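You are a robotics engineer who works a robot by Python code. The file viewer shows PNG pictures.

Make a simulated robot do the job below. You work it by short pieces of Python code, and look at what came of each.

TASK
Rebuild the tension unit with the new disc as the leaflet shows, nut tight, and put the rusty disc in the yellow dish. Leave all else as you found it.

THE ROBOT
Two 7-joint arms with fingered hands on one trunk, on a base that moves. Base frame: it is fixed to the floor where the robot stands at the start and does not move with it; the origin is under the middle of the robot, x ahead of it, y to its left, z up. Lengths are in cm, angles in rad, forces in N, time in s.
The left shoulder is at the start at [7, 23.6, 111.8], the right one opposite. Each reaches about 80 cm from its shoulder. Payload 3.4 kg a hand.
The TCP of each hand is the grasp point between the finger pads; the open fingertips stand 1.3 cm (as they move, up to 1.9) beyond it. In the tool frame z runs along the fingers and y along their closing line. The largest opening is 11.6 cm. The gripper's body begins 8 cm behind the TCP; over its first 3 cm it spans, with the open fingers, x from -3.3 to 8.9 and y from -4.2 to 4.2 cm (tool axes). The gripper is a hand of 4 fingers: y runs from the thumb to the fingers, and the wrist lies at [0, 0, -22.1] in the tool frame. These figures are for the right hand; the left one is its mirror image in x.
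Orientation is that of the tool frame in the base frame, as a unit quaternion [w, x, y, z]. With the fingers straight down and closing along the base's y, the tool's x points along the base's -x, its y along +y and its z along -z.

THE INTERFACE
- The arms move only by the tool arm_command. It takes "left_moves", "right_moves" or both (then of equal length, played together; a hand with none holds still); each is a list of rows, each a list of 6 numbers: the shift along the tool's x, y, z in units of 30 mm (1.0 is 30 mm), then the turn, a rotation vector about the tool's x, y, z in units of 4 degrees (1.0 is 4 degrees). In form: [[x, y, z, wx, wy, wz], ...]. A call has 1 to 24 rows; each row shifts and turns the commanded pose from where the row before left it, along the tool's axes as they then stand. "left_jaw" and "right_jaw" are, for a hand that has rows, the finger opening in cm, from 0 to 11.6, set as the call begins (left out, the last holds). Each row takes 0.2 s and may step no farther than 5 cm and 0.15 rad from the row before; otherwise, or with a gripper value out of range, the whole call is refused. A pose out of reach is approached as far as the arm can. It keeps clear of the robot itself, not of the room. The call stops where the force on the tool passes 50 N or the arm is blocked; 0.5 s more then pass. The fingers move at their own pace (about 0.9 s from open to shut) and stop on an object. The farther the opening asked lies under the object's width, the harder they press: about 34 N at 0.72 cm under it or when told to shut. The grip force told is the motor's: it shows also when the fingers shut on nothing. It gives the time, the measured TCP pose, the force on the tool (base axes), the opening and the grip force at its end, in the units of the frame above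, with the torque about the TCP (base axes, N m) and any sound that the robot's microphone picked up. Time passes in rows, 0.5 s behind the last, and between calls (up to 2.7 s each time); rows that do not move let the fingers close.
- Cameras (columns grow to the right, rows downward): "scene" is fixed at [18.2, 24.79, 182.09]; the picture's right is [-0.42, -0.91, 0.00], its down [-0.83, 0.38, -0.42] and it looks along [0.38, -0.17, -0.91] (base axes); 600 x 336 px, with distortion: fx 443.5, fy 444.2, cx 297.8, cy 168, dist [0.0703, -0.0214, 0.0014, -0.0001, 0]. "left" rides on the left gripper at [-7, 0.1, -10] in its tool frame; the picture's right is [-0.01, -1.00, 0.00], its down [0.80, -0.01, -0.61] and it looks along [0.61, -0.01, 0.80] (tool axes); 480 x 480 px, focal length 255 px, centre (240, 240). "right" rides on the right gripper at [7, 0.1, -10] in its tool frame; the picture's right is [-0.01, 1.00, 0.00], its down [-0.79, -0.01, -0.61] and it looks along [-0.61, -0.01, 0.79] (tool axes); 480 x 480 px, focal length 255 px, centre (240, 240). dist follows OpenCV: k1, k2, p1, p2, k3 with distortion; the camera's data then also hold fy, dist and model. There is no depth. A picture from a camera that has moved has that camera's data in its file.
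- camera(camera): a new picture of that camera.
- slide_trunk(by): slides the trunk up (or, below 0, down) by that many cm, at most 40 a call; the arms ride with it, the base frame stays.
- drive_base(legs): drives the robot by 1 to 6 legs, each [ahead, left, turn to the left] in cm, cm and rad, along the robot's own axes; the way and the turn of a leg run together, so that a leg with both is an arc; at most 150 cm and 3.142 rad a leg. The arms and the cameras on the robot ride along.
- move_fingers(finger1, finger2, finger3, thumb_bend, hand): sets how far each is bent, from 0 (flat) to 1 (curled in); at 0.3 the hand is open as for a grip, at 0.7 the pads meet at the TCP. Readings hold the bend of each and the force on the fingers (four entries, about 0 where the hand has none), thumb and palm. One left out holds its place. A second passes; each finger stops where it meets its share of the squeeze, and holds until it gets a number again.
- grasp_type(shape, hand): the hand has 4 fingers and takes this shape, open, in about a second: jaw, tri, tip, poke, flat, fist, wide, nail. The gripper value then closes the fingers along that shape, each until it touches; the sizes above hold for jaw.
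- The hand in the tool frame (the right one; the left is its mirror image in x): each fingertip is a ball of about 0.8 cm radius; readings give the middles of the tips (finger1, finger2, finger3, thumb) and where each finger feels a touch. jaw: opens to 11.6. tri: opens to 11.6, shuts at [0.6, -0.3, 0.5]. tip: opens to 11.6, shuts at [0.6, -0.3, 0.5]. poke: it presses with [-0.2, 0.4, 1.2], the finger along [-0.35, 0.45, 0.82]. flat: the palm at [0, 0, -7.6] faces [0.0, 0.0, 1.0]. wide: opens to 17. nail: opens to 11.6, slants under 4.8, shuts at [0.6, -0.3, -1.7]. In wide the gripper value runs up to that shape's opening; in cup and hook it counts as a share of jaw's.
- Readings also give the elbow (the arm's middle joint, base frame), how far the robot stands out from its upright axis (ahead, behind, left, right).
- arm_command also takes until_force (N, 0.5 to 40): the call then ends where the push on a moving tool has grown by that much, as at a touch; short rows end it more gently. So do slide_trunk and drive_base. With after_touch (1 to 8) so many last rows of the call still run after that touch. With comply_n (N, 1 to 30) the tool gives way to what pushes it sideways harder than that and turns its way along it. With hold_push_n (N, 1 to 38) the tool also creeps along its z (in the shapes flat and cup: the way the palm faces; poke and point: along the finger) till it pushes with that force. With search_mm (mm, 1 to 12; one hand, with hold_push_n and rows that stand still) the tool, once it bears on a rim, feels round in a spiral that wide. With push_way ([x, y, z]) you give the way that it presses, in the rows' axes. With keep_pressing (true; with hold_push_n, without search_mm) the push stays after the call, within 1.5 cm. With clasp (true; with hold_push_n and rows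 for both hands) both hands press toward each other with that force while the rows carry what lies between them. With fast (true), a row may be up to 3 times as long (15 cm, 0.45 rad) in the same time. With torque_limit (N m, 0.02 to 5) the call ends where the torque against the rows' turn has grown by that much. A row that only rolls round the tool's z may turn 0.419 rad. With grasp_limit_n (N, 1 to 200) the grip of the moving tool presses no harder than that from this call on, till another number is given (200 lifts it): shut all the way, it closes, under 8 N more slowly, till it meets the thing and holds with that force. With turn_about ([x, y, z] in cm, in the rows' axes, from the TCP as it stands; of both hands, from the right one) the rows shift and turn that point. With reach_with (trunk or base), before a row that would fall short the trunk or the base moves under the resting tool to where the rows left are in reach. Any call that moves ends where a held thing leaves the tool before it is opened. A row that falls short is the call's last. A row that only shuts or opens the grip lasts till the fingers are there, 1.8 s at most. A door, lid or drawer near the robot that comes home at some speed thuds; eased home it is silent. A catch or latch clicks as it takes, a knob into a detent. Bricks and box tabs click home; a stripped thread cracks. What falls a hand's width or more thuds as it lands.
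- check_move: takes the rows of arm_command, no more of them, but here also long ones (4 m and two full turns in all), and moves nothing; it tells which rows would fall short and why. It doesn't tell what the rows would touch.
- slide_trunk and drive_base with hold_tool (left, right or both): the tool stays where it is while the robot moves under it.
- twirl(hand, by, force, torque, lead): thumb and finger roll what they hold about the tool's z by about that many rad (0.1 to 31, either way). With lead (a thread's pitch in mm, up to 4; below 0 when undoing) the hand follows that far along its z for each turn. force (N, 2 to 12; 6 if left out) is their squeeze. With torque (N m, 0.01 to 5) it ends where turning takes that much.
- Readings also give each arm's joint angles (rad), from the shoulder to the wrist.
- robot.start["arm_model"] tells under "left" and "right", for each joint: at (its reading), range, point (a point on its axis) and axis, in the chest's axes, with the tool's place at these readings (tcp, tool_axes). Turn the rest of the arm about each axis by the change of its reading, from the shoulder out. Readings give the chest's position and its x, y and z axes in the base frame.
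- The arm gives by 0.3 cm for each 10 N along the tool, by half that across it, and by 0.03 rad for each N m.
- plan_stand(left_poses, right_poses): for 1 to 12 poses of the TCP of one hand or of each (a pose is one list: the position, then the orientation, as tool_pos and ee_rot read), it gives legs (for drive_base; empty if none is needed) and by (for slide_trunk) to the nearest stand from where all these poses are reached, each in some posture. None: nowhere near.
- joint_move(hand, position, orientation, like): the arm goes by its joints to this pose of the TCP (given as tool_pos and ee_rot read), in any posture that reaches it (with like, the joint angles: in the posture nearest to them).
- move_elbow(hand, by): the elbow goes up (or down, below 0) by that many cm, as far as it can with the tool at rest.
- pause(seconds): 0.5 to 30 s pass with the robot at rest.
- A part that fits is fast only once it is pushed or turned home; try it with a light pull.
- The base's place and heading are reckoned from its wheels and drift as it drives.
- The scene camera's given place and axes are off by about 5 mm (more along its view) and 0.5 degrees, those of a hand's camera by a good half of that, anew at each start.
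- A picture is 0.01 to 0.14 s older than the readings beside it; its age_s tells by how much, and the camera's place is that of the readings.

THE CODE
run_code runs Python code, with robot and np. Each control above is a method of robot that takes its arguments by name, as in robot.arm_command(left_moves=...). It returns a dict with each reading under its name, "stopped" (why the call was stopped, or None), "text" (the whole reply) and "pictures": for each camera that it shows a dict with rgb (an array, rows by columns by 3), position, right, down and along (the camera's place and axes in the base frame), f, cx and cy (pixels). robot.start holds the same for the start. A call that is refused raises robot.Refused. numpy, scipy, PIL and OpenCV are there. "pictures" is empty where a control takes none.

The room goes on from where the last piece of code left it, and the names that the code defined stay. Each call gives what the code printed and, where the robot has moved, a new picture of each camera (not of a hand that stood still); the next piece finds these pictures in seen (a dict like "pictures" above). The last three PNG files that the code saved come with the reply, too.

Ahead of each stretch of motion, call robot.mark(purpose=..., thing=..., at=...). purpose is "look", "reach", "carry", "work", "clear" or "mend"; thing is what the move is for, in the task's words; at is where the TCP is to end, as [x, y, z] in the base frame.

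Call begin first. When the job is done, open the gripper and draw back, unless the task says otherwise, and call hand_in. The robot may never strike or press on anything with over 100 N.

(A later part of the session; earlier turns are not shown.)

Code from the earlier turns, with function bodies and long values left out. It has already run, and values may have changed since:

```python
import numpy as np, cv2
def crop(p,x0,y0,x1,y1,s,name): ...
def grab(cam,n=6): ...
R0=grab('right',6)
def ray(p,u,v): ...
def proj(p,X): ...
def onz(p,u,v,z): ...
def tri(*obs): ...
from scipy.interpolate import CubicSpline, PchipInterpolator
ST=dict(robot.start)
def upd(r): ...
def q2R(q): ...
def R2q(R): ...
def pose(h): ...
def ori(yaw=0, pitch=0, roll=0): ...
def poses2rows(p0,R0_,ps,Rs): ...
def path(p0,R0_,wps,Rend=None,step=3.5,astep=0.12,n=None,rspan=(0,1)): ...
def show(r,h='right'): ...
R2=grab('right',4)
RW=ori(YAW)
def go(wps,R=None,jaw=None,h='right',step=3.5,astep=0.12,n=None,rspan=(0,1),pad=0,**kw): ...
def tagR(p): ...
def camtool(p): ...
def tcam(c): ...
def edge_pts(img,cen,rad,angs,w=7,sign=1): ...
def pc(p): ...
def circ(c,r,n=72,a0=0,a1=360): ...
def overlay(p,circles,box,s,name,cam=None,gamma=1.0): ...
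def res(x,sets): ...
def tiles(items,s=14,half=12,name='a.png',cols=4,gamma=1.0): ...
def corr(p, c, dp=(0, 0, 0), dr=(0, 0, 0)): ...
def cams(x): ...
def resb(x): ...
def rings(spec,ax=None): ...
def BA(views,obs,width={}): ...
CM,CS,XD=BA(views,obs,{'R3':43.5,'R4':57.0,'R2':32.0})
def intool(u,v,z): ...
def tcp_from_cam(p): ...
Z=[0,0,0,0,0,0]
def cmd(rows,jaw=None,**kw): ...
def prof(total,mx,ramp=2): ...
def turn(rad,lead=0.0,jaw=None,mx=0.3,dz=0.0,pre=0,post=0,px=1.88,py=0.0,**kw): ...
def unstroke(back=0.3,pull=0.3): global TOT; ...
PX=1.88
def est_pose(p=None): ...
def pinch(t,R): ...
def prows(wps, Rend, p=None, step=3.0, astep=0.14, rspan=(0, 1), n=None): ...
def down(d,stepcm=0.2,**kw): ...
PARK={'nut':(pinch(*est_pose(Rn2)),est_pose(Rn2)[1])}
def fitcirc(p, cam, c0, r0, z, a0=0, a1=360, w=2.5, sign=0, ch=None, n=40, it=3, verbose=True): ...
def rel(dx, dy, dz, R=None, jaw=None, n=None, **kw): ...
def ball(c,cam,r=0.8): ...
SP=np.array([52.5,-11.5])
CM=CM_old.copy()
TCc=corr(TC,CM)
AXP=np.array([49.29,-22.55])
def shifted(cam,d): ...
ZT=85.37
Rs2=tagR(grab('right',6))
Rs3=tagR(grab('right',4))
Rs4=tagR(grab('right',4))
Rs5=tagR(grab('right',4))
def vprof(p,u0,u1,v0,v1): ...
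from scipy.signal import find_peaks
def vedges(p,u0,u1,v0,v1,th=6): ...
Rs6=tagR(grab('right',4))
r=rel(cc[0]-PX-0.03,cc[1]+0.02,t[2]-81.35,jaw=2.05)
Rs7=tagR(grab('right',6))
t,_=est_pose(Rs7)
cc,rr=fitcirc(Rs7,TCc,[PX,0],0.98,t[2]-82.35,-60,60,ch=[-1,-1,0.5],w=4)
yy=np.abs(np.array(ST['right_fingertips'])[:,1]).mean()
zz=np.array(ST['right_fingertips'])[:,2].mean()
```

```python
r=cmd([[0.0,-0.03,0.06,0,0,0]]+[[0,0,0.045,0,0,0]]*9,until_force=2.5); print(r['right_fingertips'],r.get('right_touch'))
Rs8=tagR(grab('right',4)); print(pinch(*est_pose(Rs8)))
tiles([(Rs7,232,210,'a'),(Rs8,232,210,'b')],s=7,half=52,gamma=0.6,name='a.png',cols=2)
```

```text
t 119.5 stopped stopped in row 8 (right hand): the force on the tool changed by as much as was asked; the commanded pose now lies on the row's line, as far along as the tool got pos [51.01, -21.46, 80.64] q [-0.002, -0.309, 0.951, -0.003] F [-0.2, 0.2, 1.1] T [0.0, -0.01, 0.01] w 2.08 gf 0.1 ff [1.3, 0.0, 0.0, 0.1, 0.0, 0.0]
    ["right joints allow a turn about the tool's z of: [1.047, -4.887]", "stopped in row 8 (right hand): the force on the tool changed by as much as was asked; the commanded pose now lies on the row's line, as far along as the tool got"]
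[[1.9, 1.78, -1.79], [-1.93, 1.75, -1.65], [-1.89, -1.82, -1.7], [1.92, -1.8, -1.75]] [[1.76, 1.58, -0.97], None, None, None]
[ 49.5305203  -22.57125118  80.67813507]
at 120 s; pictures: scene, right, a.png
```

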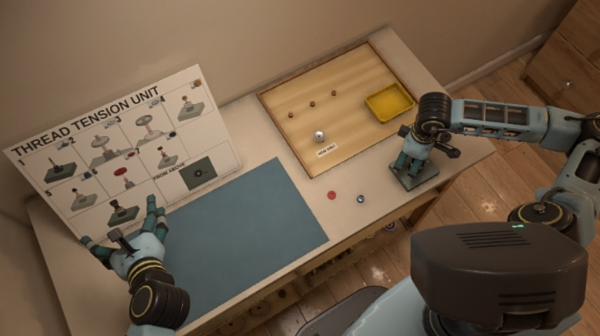

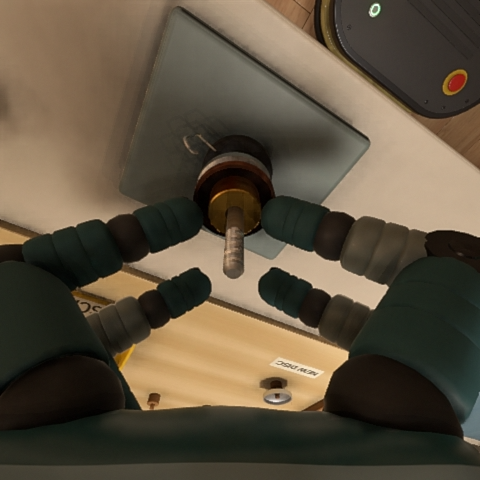

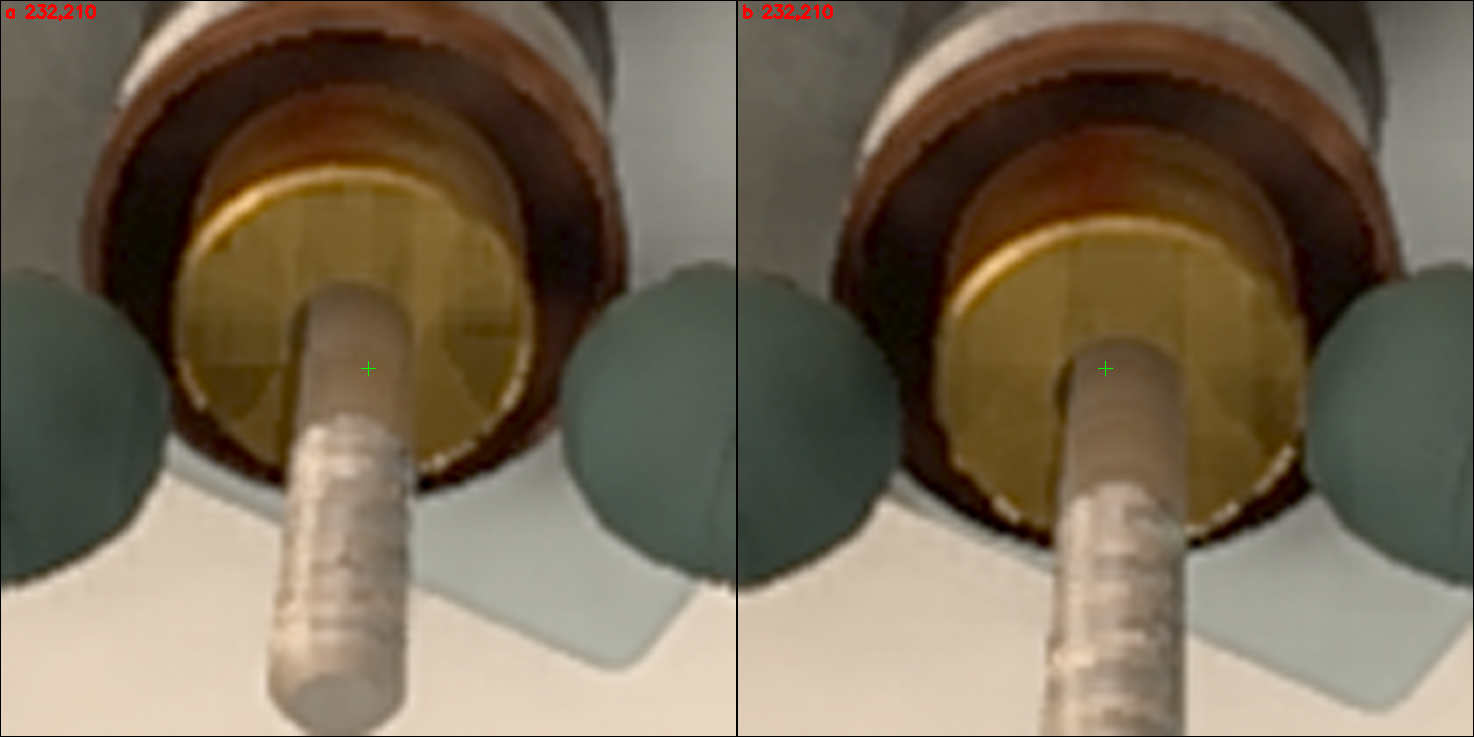

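```python
t,_=est_pose(Rs8)
for zt in(82.15,82.35): fitcirc(Rs8,TCc,intool(234,212.4,t[2]-zt),0.98,t[2]-zt,-70,70,ch=[-1,-1,0.5],w=3)
r=cmd([[0.015,0.02,0,0,0,0]]+[Z]*7,jaw=0,grasp_limit_n=5,hold_push_n=3); print(r['right_fingertips'],r.get('right_touch'),r.get('right_mean force'))
Rs9=tagR(grab('right',4)); print(pinch(*est_pose(Rs9)))
tiles([(Rs8,232,210,'a'),(Rs9,232,210,'b')],s=7,half=52,gamma=0.6,name='a.png',cols=2)
```

```text
circle z -1.4818535638703025 c [1.881 0.087] r 0.993 rms 0.003
circle z -1.6818535638702912 c [2.003 0.094] r 0.969 rms 0.004
t 122.0 stopped None pos [50.76, -21.36, 80.64] q [-0.002, -0.309, 0.951, -0.004] F [0.4, -0.1, 3.4] T [0.0, 0.02, 0.01] w 0.65 gf 5.6 ff [3.2, 0.0, 0.0, 0.1, 3.4, 0.0]
    ["right joints allow a turn about the tool's z of: [1.047, -4.887]"]
[[1.89, 1.2, -1.83], [-1.91, 0.56, -1.74], [-1.93, -0.38, -1.92], [1.85, -1.33, -1.79]] [[1.79, 0.94, -1.15], None, None, [2.0, -1.07, -1.25]] [0.02, -0.1, 1.39]
[ 49.24755094 -22.49141129  80.66325253]
at 122 s; pictures: scene, right, a.png
```

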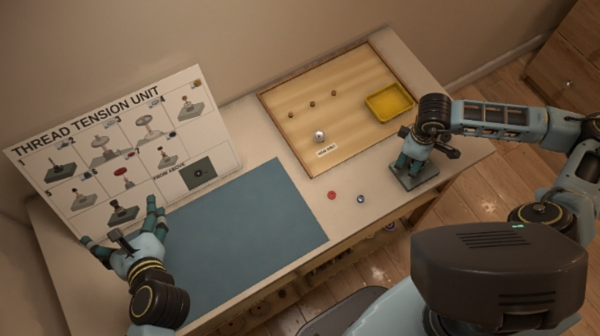

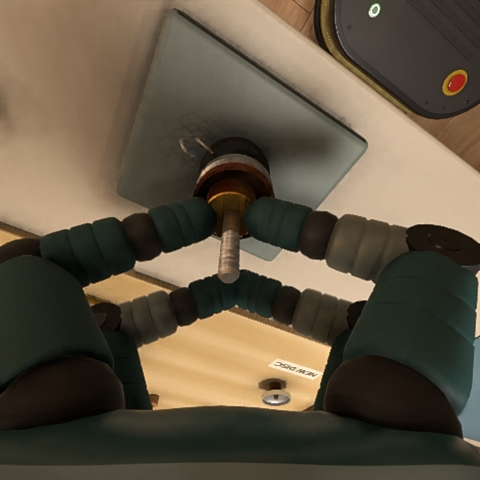

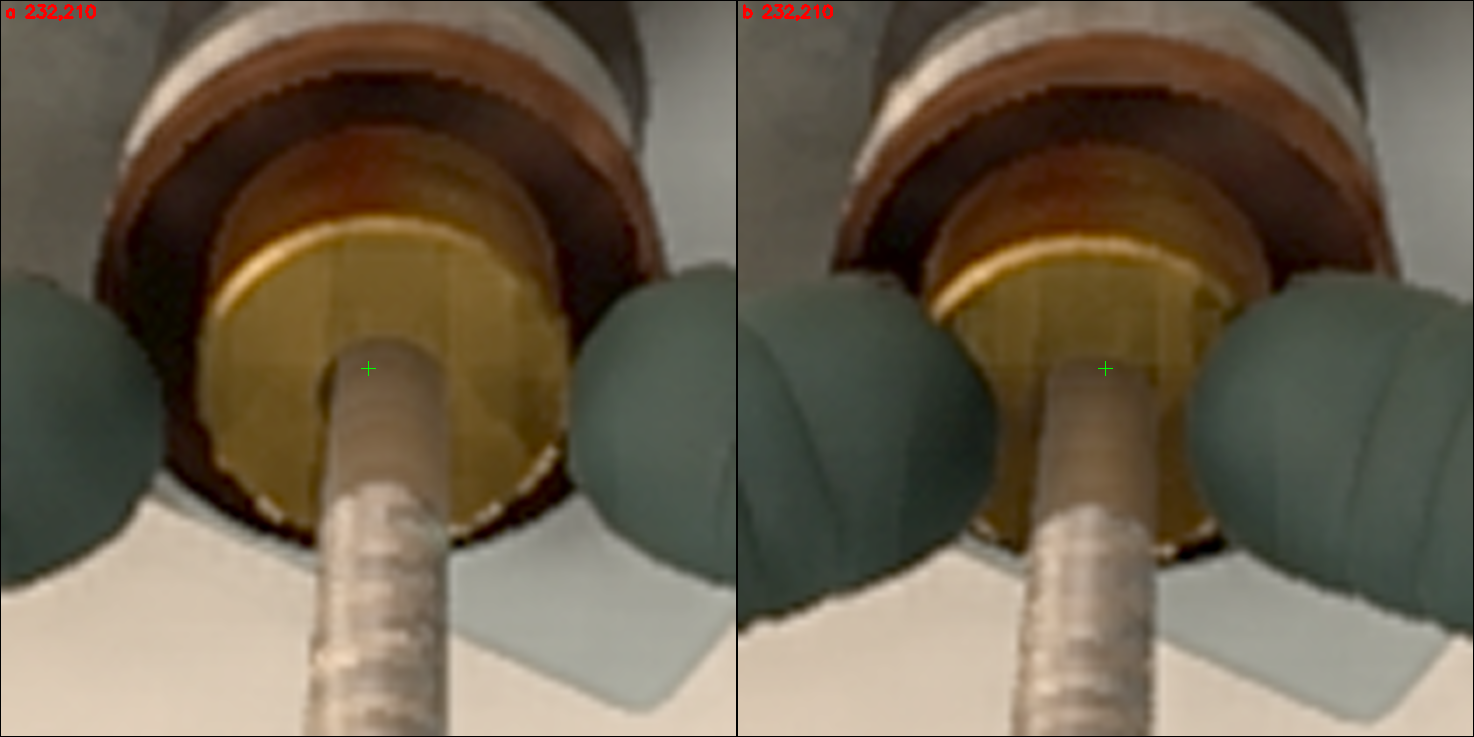

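```python
robot.mark(purpose='carry',thing='brass spacer',at=[54,-10.4,75.6])
r=cmd([[0,0,-0.1,0,0,0],[0,0,-0.15,0,0,0],[0,0,-0.12,0,0,0]]); print(r['right_fingertips'],r.get('right_touch'))
Rs10=tagR(grab('right',4)); print(pinch(*est_pose(Rs10)))
tiles([(Rs9,232,205,'a'),(Rs10,232,205,'b')],s=7,half=52,gamma=0.6,name='a.png',cols=2)
```

```text
t 123.2 stopped None pos [50.71, -21.44, 81.69] q [-0.001, -0.309, 0.951, -0.003] F [0.9, 0.6, -0.2] T [0.02, 0.0, -0.02] w 0.53 gf 5.2 ff [3.4, 0.0, 0.0, 0.0, 3.2, 0.0]
    ["right joints allow a turn about the tool's z of: [1.047, -4.887]"]
[[1.95, 1.18, -1.79], [-1.91, 0.56, -1.74], [-1.86, -0.36, -1.82], [1.85, -1.33, -1.79]] [[1.85, 0.94, -1.01], None, None, [2.05, -0.94, -1.01]]
[ 49.24599053 -22.63347101  81.67012423]
at 123 s; pictures: scene, right, a.png
```

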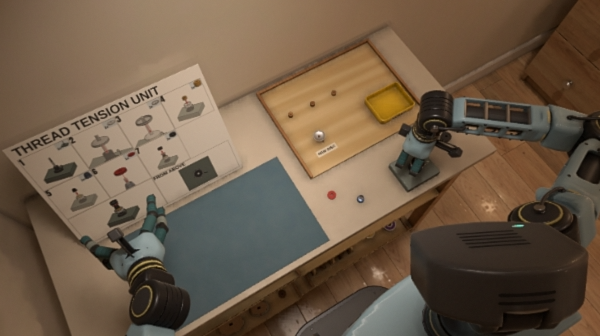

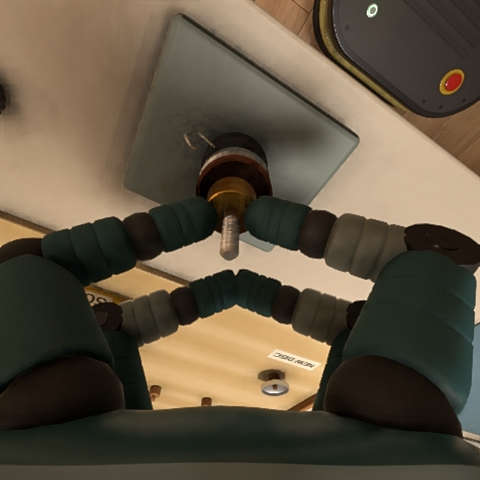

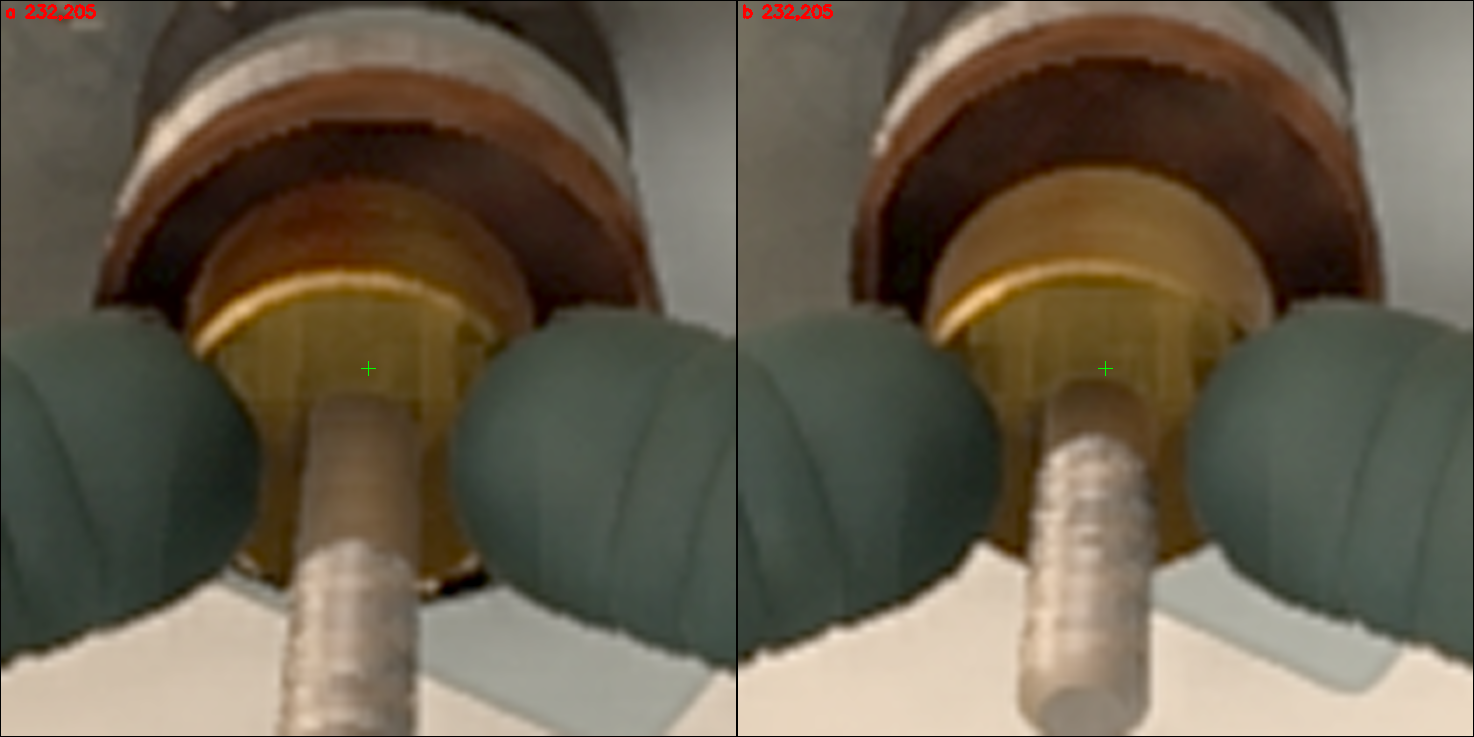

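```python
r=cmd([[0,0,-d/3,0,0,0] for d in(0.3,0.6,0.7,0.7,0.7,0.5,0.3)],until_force=4); print(r['right_fingertips'],r.get('right_touch'))
Rs11=tagR(grab('right',4)); print(pinch(*est_pose(Rs11)))
tiles([(Rs10,232,200,'a'),(Rs11,232,200,'b')],s=7,half=52,gamma=0.6,name='a.png',cols=2)
for p in(Rs9,Rs10,Rs11): print(vedges(p,229,234,170,245,7))
```

```text
t 125.3 stopped None pos [50.76, -21.27, 85.26] q [-0.001, -0.309, 0.951, -0.003] F [1.0, -0.4, -0.2] T [-0.02, 0.0, 0.03] w 0.52 gf 5.2 ff [3.5, 0.1, 0.0, 0.0, 3.4, 0.1]
    ["right joints allow a turn about the tool's z of: [1.047, -4.887]"]
[[1.95, 1.18, -1.79], [-1.91, 0.56, -1.74], [-1.86, -0.36, -1.82], [1.85, -1.33, -1.79]] [[1.8, 0.83, -1.0], None, None, [1.96, -1.01, -0.97]]
[ 49.31878234 -22.45403875  85.29334814]
[(178.15, 18), (191.4, 165), (193.25, -108), (194.95, 12), (208.45, -23), (229.55, 90), (232.6, -15), (234.5, 42), (236.45, -55), (238.3, 14), (242.55, 14)]
[(176.45, 96), (185.5, -14), (188.1, -10), (189.6, 87), (191.55, -134), (193.4, 35), (203.45, -12), (206.5, -34), (214.8, 109), (216.65, -34), (218.4, 94), (220.45, -53), (223.6, -101), (228.7, -86), (230.45, 87), (232.15, -33), (234.4, 35), (236.4, -20), (240.6, -19), (242.5, 37), (244.6, -29)]
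[(172.2, 106), (176.4, -147), (189.4, 40), (191.45, -99), (193.35, 23), (195.6, 14), (203.4, -16), (206.7, -152), (208.7, 13), (222.15, 50), (225.55, -13), (232.35, -16), (234.6, 276), (236.8, -31)]
at 125 s; pictures: scene, right, a.png
```

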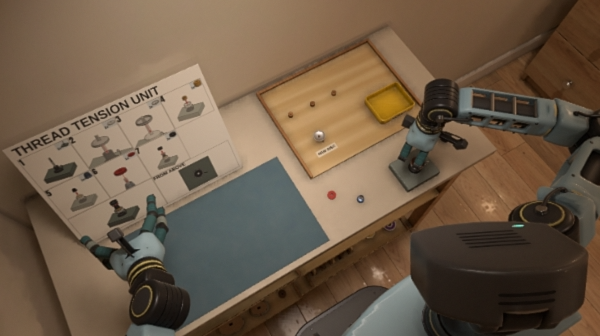

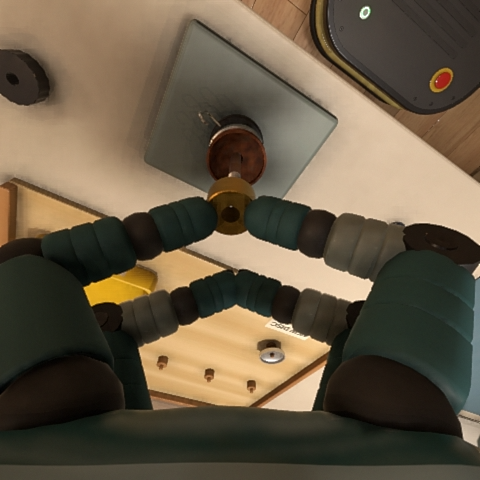

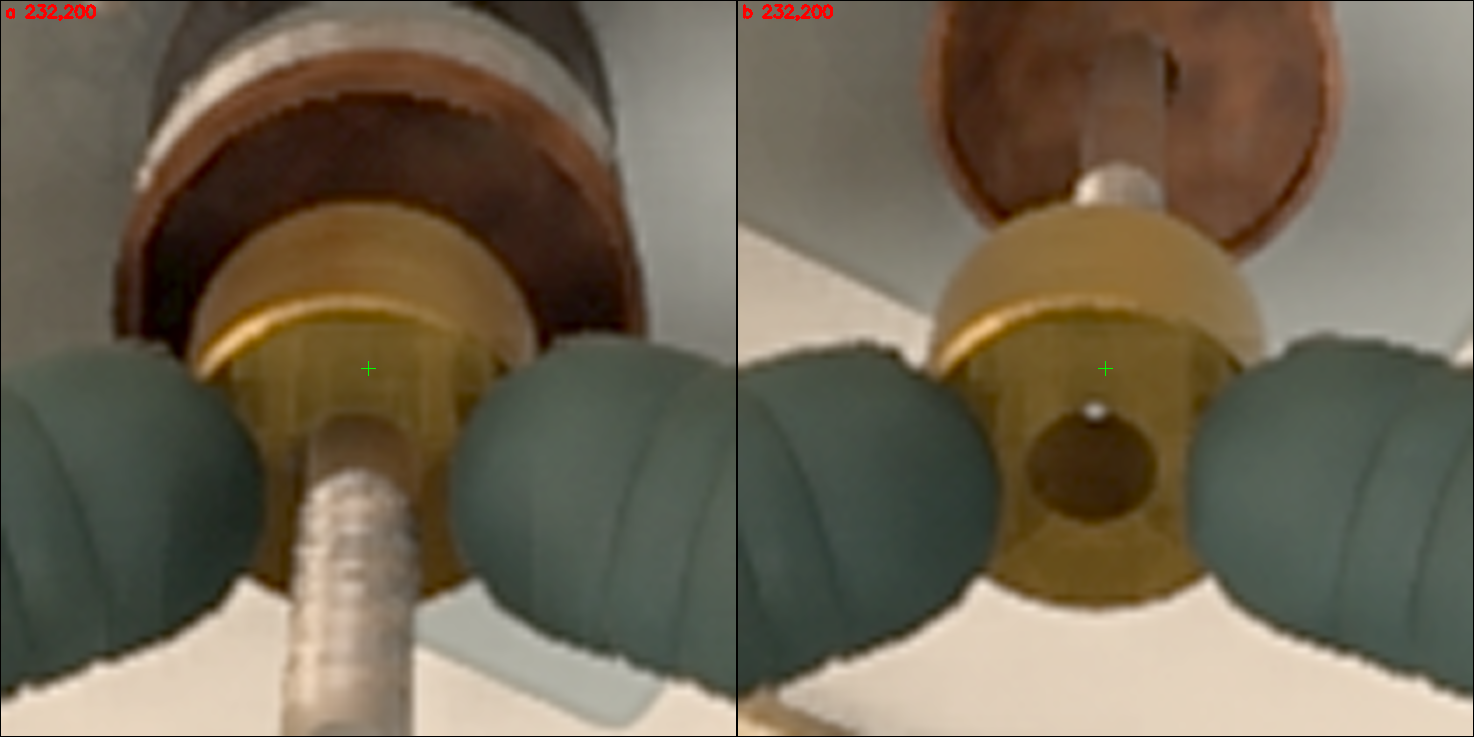

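```python
q=pinch(*est_pose(Rs11))
rows=prows([q+[0,0,1.2],[50.3,-18.5,86.3],[52.3,-12.3,81],[SP[0],SP[1],76.9]],RW,p=Rs11,step=2.2)
r=cmd(rows)
r=down(1.8,0.18,until_force=2.0)
Rs12=tagR(grab('right',4)); print(pinch(*est_pose(Rs12)),r['right_fingertips'],r.get('right_touch'))
tiles([(Rs11,232,205,'a'),(Rs12,232,205,'b')],s=7,half=52,gamma=0.6,name='a.png',cols=2)
```

```text
t 128.5 stopped None pos [53.91, -10.39, 77.11] q [0.001, -0.308, 0.951, 0.001] F [0.6, 0.2, 0.6] T [0.02, 0.02, -0.01] w 0.52 gf 4.5 ff [2.9, 0.0, 0.0, 0.0, 3.0, 0.0]
    ["right joints allow a turn about the tool's z of: [1.222, -5.061]"]
t 131.0 stopped stopped in row 10 (right hand): the force on the tool changed by as much as was asked; the commanded pose now lies on the row's line, as far along as the tool got pos [53.92, -10.34, 75.64] q [0.001, -0.308, 0.951, 0.001] F [-0.6, -0.1, -0.6] T [0.0, 0.01, 0.01] w 0.53 gf 5.1 ff [3.3, 0.0, 0.1, 0.0, 3.2, 0.1]
    ["right joints allow a turn about the tool's z of: [1.396, -5.061]", "stopped in row 10 (right hand): the force on the tool changed by as much as was asked; the commanded pose now lies on the row's line, as far along as the tool got"]
[ 52.43668976 -11.4965486   75.67804004] [[1.95, 1.18, -1.79], [-1.91, 0.56, -1.74], [-1.86, -0.36, -1.82], [1.85, -1.33, -1.79]] [[1.92, 0.91, -1.07], None, None, [1.82, -1.01, -1.15]]
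at 131 s; pictures: scene, right, a.png
```

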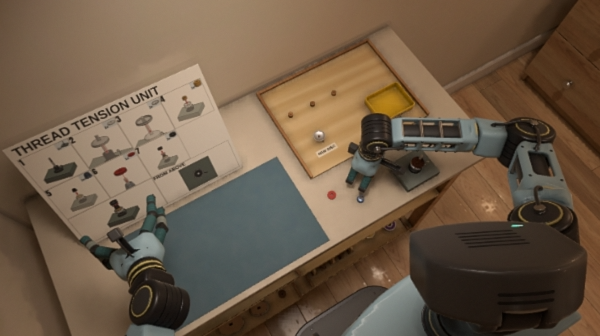

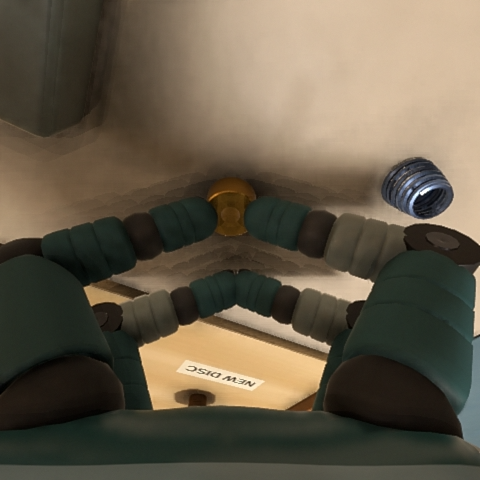

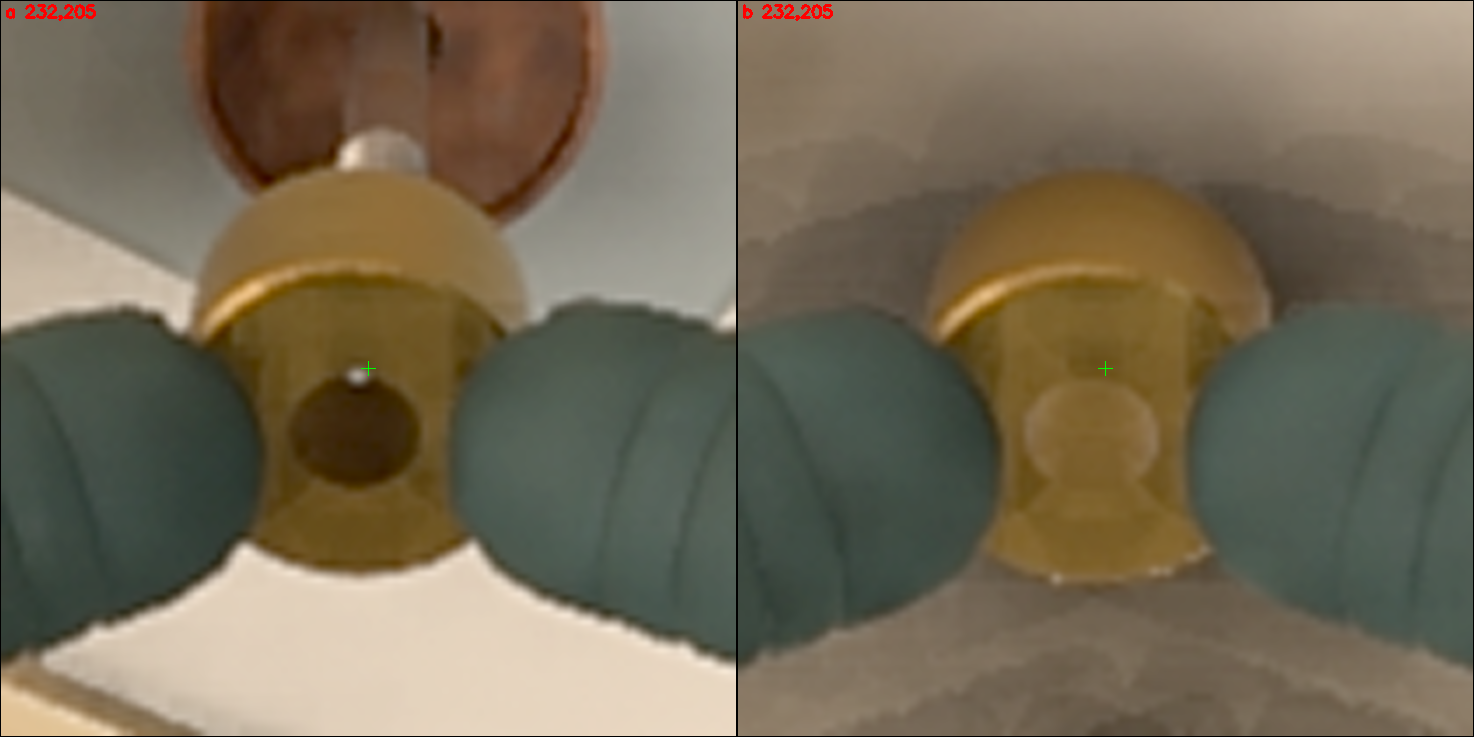

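```python
robot.mark(purpose='clear',thing='brass spacer',at=[54,-10.4,78])
r=cmd([Z],jaw=2.8)
Rs13=tagR(grab('right',4)); q=pinch(*est_pose(Rs13)); print(q); PARK['spacer']=(q,est_pose(Rs13)[1])
robot.mark(purpose='reach',thing='rusty disc',at=[50.8,-21.45,79.7])
rows=prows([q+[0,0,3.0],[51.8,-13.5,84],[49.6,-21,86.2],[AXP[0],AXP[1],84.5],[AXP[0],AXP[1],81.3]],RW,p=Rs13)
r=cmd(rows,jaw=3.8); print(r['right_fingertips'])
Rd=tagR(grab('right',8)); t,_=est_pose(Rd); print(pinch(*est_pose(Rd)))
tiles([(Rs13,232,205,'a')],s=7,half=52,gamma=0.6,name='b.png',cols=1)
overlay(Rd,[circ([PX,0,t[2]-81.62],1.55,50),circ([PX,0,t[2]-ZT],0.2,20)],(175,130,295,280),8,'a.png',cam=TCc,gamma=0.6);
```

```text
t 132.2 stopped None pos [53.92, -10.34, 75.67] q [0.001, -0.308, 0.951, 0.001] F [0.0, -0.1, -0.3] T [0.02, 0.0, -0.02] w 2.78 gf 0.0 ff [0.0, 0.0, 0.0, 0.0, 0.1, 0.0]
    ["right joints allow a turn about the tool's z of: [1.396, -5.061]"]
[ 52.4340111  -11.49635194  75.70907648]
t 135.2 stopped None pos [50.94, -21.56, 81.26] q [0.001, -0.308, 0.951, 0.001] F [0.2, -0.6, 0.3] T [-0.03, -0.01, 0.0] w 3.73 gf 0.1 ff [0.0, 0.0, 0.0, 0.0, 0.0, 0.0]
    ["right joints allow a turn about the tool's z of: [1.047, -4.887]"]
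[[1.9, 2.67, -1.56], [-1.92, 2.53, -1.75], [-1.91, -2.67, -1.62], [1.87, -2.62, -1.69]]
[ 49.43274597 -22.65228621  81.23118969]
at 135 s; pictures: scene, right, b.png, a.png
```

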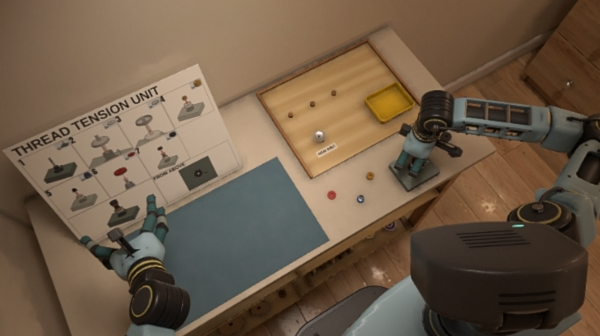

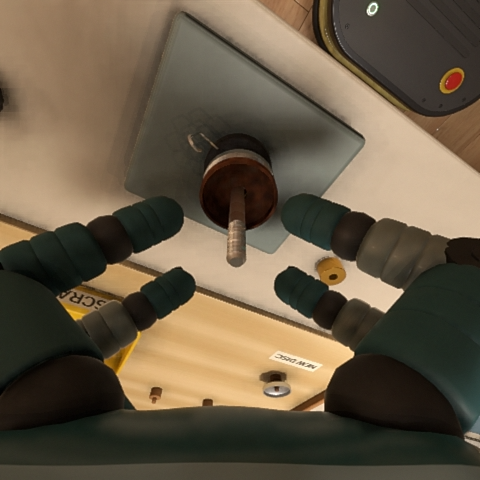

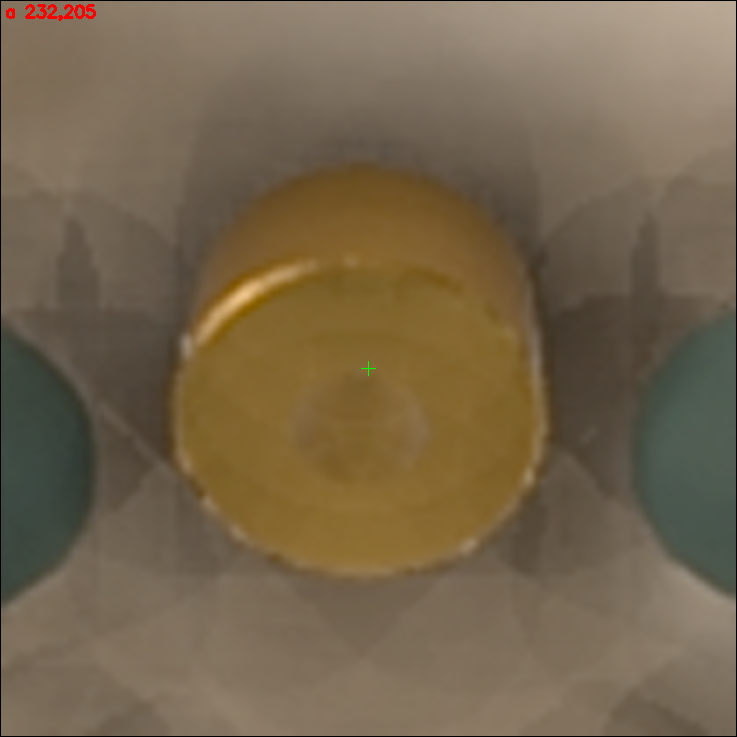

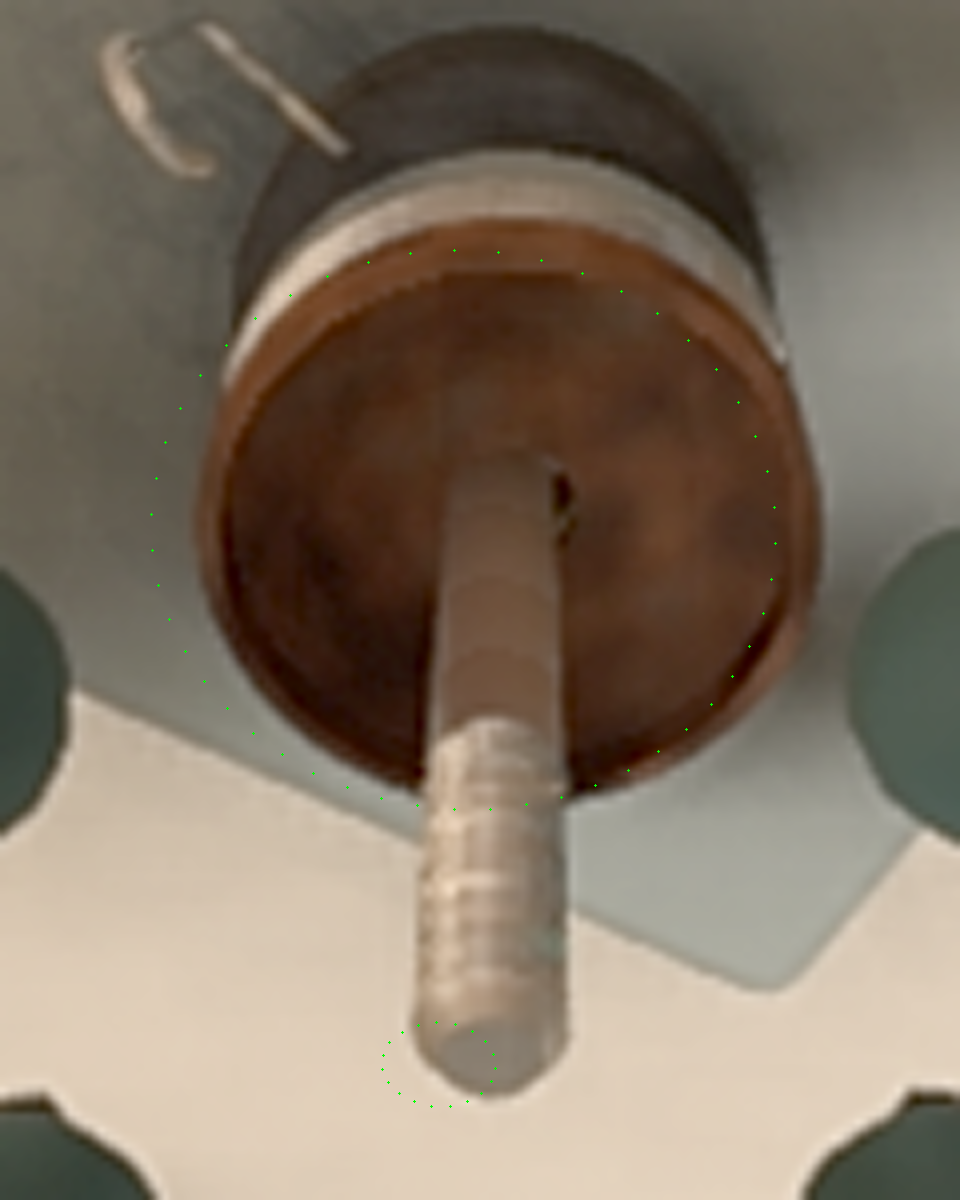

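```python
r=rel(0.02,0.19,t[2]-79.68,until_force=3); print(r['right_fingertips'])
Rd2=tagR(grab('right',6)); t,_=est_pose(Rd2); print(pinch(*est_pose(Rd2)))
cc,rr=fitcirc(Rd2,TCc,[PX,0],1.55,t[2]-81.62,[100,200],[160,260],ch=[1,1,1],w=4)
yy=np.abs(np.array(ST['right_fingertips'])[:,1]).mean(); zz=np.array(ST['right_fingertips'])[:,2].mean()
overlay(Rd2,[circ([PX,0,t[2]-81.62],1.55,50)]+[ball([1.9,sy*yy,zz],TCc) for sy in(1,-1)],(155,140,315,280),7,'a.png',cam=TCc,gamma=0.6);
```

```text
t 136.3 stopped None pos [50.75, -21.3, 79.67] q [0.001, -0.308, 0.951, 0.001] F [-0.6, -0.2, 1.0] T [0.03, 0.04, 0.04] w 3.73 gf 0.0 ff [0.1, 0.1, 0.1, 0.0, 0.0, 0.1]
    ["right joints allow a turn about the tool's z of: [1.047, -4.887]"]
[[1.9, 2.67, -1.56], [-1.92, 2.53, -1.75], [-1.91, -2.67, -1.62], [1.87, -2.62, -1.69]]
[ 49.2660702  -22.43840227  79.64580588]
circle z -1.970705238718196 c [ 1.896 -0.066] r 1.526 rms 0.013
at 136 s; pictures: scene, right, a.png
```

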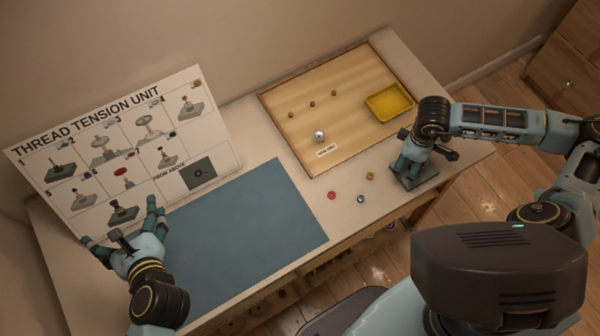

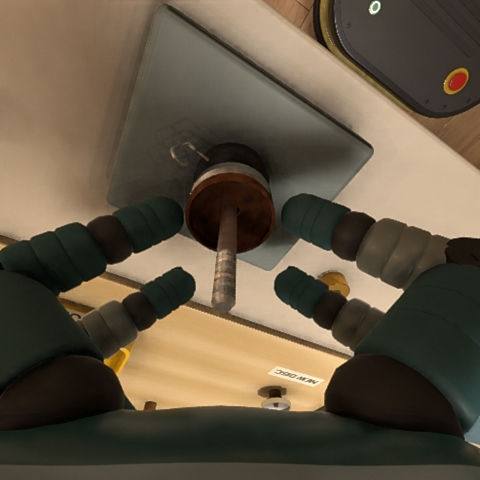

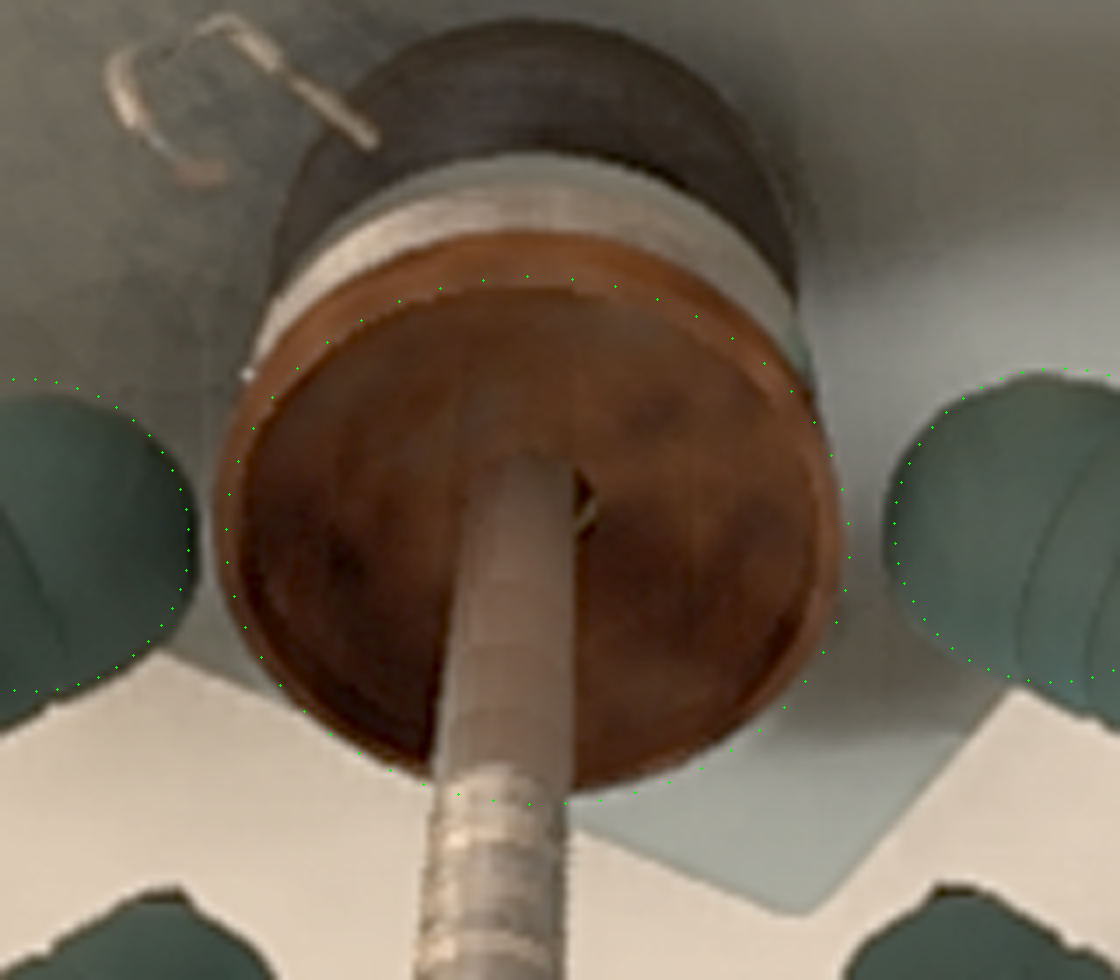

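```python
r=cmd([Z],jaw=1.8,grasp_limit_n=6); print(r['right_fingertips'],r.get('right_touch'))
Rd3=tagR(grab('right',4)); print(pinch(*est_pose(Rd3)))
if min(ST['right_finger forces'][0],ST['right_finger forces'][4])>2:
    robot.mark(purpose='carry',thing='rusty disc',at=[70,-25,78])
    r=cmd([[0,-0.01*d,-d/3,0,0,0] for d in(0.3,0.5,0.4)],until_force=5); print(r['right_fingertips'],r.get('right_touch'))
Rd4=tagR(grab('right',4)); print(pinch(*est_pose(Rd4)))
tiles([(Rd3,232,200,'a'),(Rd4,232,200,'b')],s=6,half=66,gamma=0.6,name='a.png',cols=2)
```

```text
t 137.4 stopped None pos [50.76, -21.31, 79.63] q [0.001, -0.308, 0.951, 0.001] F [0.3, -1.2, -0.1] T [0.0, -0.01, 0.0] w 2.57 gf 6.0 ff [5.3, 0.1, 0.0, 0.0, 6.6, 0.0]
    ["right joints allow a turn about the tool's z of: [1.047, -4.887]"]
[[1.91, 2.11, -1.71], [-1.9, 1.64, -1.99], [-1.94, -1.69, -2.01], [1.9, -2.2, -1.8]] [[1.9, 1.54, -1.78], None, None, [1.92, -1.59, -1.9]]
[ 49.27614027 -22.44900948  79.60711899]
t 138.6 stopped None pos [50.77, -21.4, 80.84] q [0.001, -0.31, 0.951, 0.0] F [1.3, 0.4, -0.4] T [0.0, 0.01, 0.02] w 2.5 gf 5.4 ff [5.2, 0.1, 0.0, 0.0, 6.4, 0.0]
    ["right joints allow a turn about the tool's z of: [1.047, -4.887]"]
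[[1.9, 2.13, -1.76], [-1.91, 1.58, -2.03], [-1.83, -1.56, -1.97], [1.95, -2.18, -1.74]] [[1.96, 1.5, -1.72], None, None, [1.95, -1.64, -1.66]]
[ 49.27450521 -22.47541481  80.81367288]
at 139 s; pictures: scene, right, a.png
```

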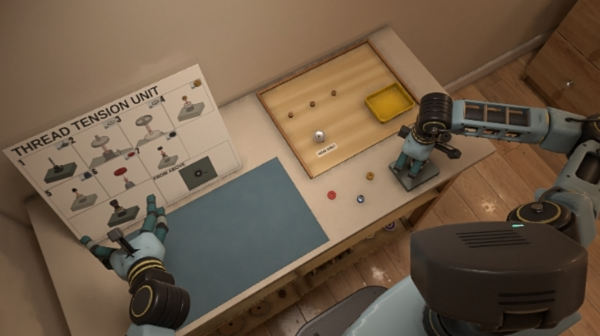

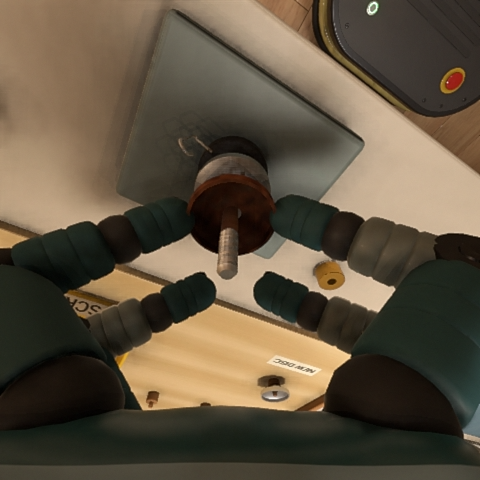

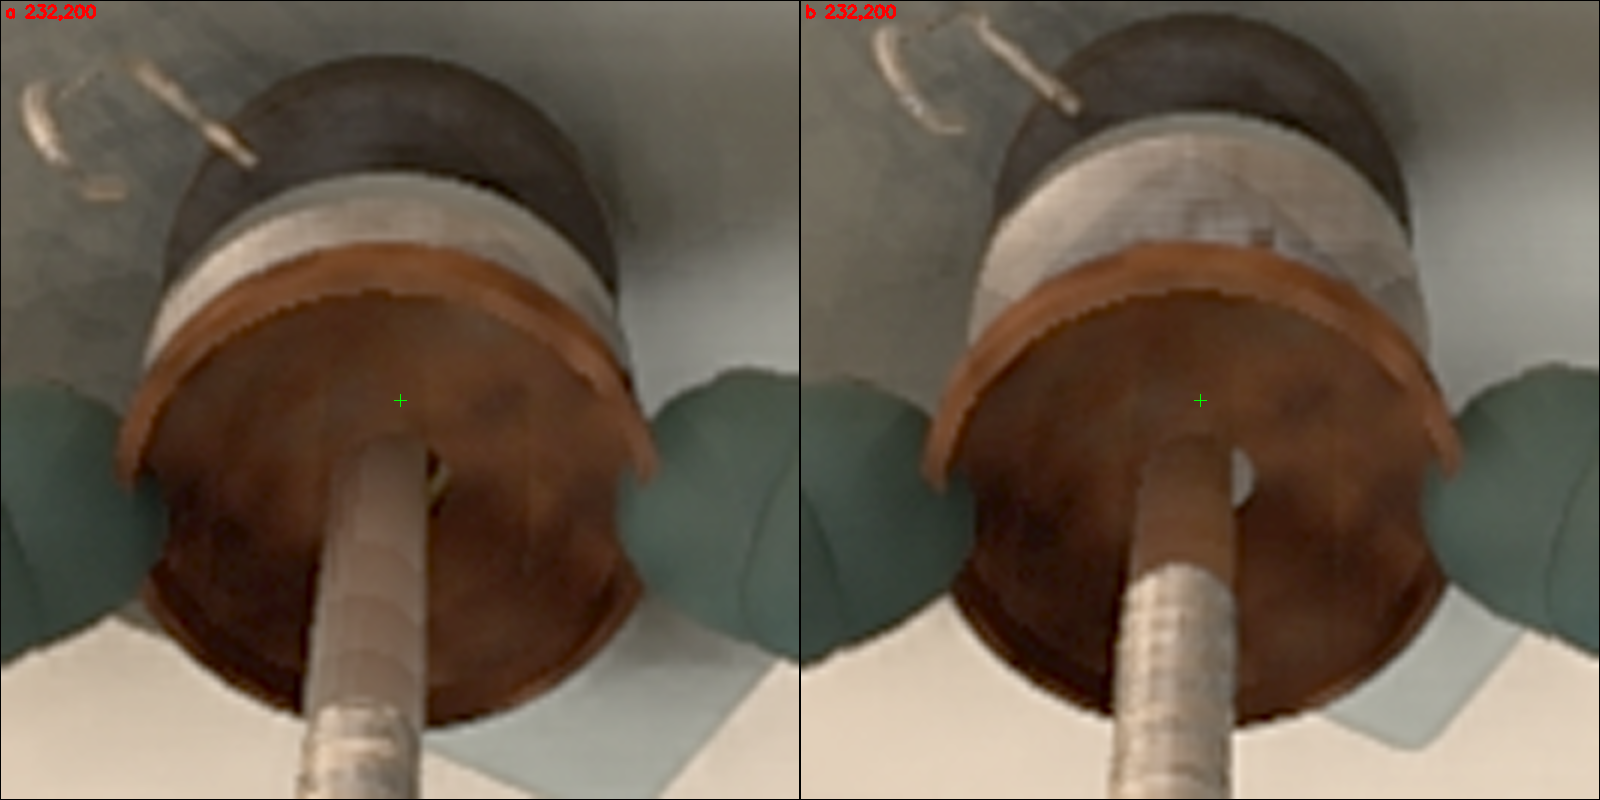

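```python
def onx(cam,u,v,x):
    o,d=ray(cam,u,v); return o+d*(x-o[0])/d[0]
for uv in((295,215),(344,231),(465,252),(117,238),(390,250)): print(uv,onx(TCc,*uv,1.9).round(2))
R2c=corr(R2,CM); R0c=shifted(corr(R0,CM),[-0.07,-0.05,0])
dc={}
for n,a,b in(('nr',(160+138/4,40+858/4),(220+152/5,180+680/5)),('nl',(160+436/4,40+855/4),(220+458/5,180+665/5)),('fl',(160+428/4,40+1012/4),(220+447/5,180+795/5)),('fr',(160+160/4,40+1013/4),(220+175/5,180+810/5))):
    dc[n]=tri((R2c,a[0]-.5,a[1]-.5),(R0c,b[0]-.5,b[1]-.5)); print(n,dc[n])
for z in(79.0,79.3,79.6): print(z,[onz(R2c,*uv,z).round(1)[:2] for uv in((194,254),(268.5,253.5),(266.5,292.5),(199.5,293))],[onz(CS['S'],250+u/6-.5,30+v/6-.5,z).round(1)[:2] for u,v in((992,440),(795,548),(688,418),(878,310))])
crop(R2,180,225,290,310,10,'a.png')
```

```text
(295, 215) [ 1.9   2.27 -1.67]
(344, 231) [ 1.9   3.69 -2.68]
(465, 252) [ 1.9   6.83 -3.78]
(117, 238) [ 1.9  -3.63 -2.95]
(390, 250) [ 1.9   4.72 -3.66]
nr (array([ 65.59, -32.15,  79.15]), [0.07, 0.07])
nl (array([ 63.77, -21.57,  79.96]), [0.1, 0.1])
fl (array([ 72.59, -20.47,  79.44]), [0.14, 0.14])
fr (array([ 73.35, -31.23,  79.63]), [0.02, 0.02])
79.0 [array([ 65.7, -32.1]), array([ 64.6, -21.3]), array([ 73. , -20.2]), array([ 74.2, -31.3])] [array([ 65.7, -32.6]), array([ 64.5, -21.8]), array([ 72.6, -20.7]), array([ 74.1, -31.5])]
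79.3 [array([ 65.4, -32.1]), array([ 64.3, -21.3]), array([ 72.7, -20.3]), array([ 73.8, -31.3])] [array([ 65.6, -32.4]), array([ 64.4, -21.6]), array([ 72.4, -20.6]), array([ 73.9, -31.3])]
79.6 [array([ 65.1, -32. ]), array([ 64.1, -21.4]), array([ 72.3, -20.4]), array([ 73.5, -31.3])] [array([ 65.4, -32.3]), array([ 64.2, -21.5]), array([ 72.3, -20.4]), array([ 73.8, -31.2])]
at 139 s; pictures: a.png
```

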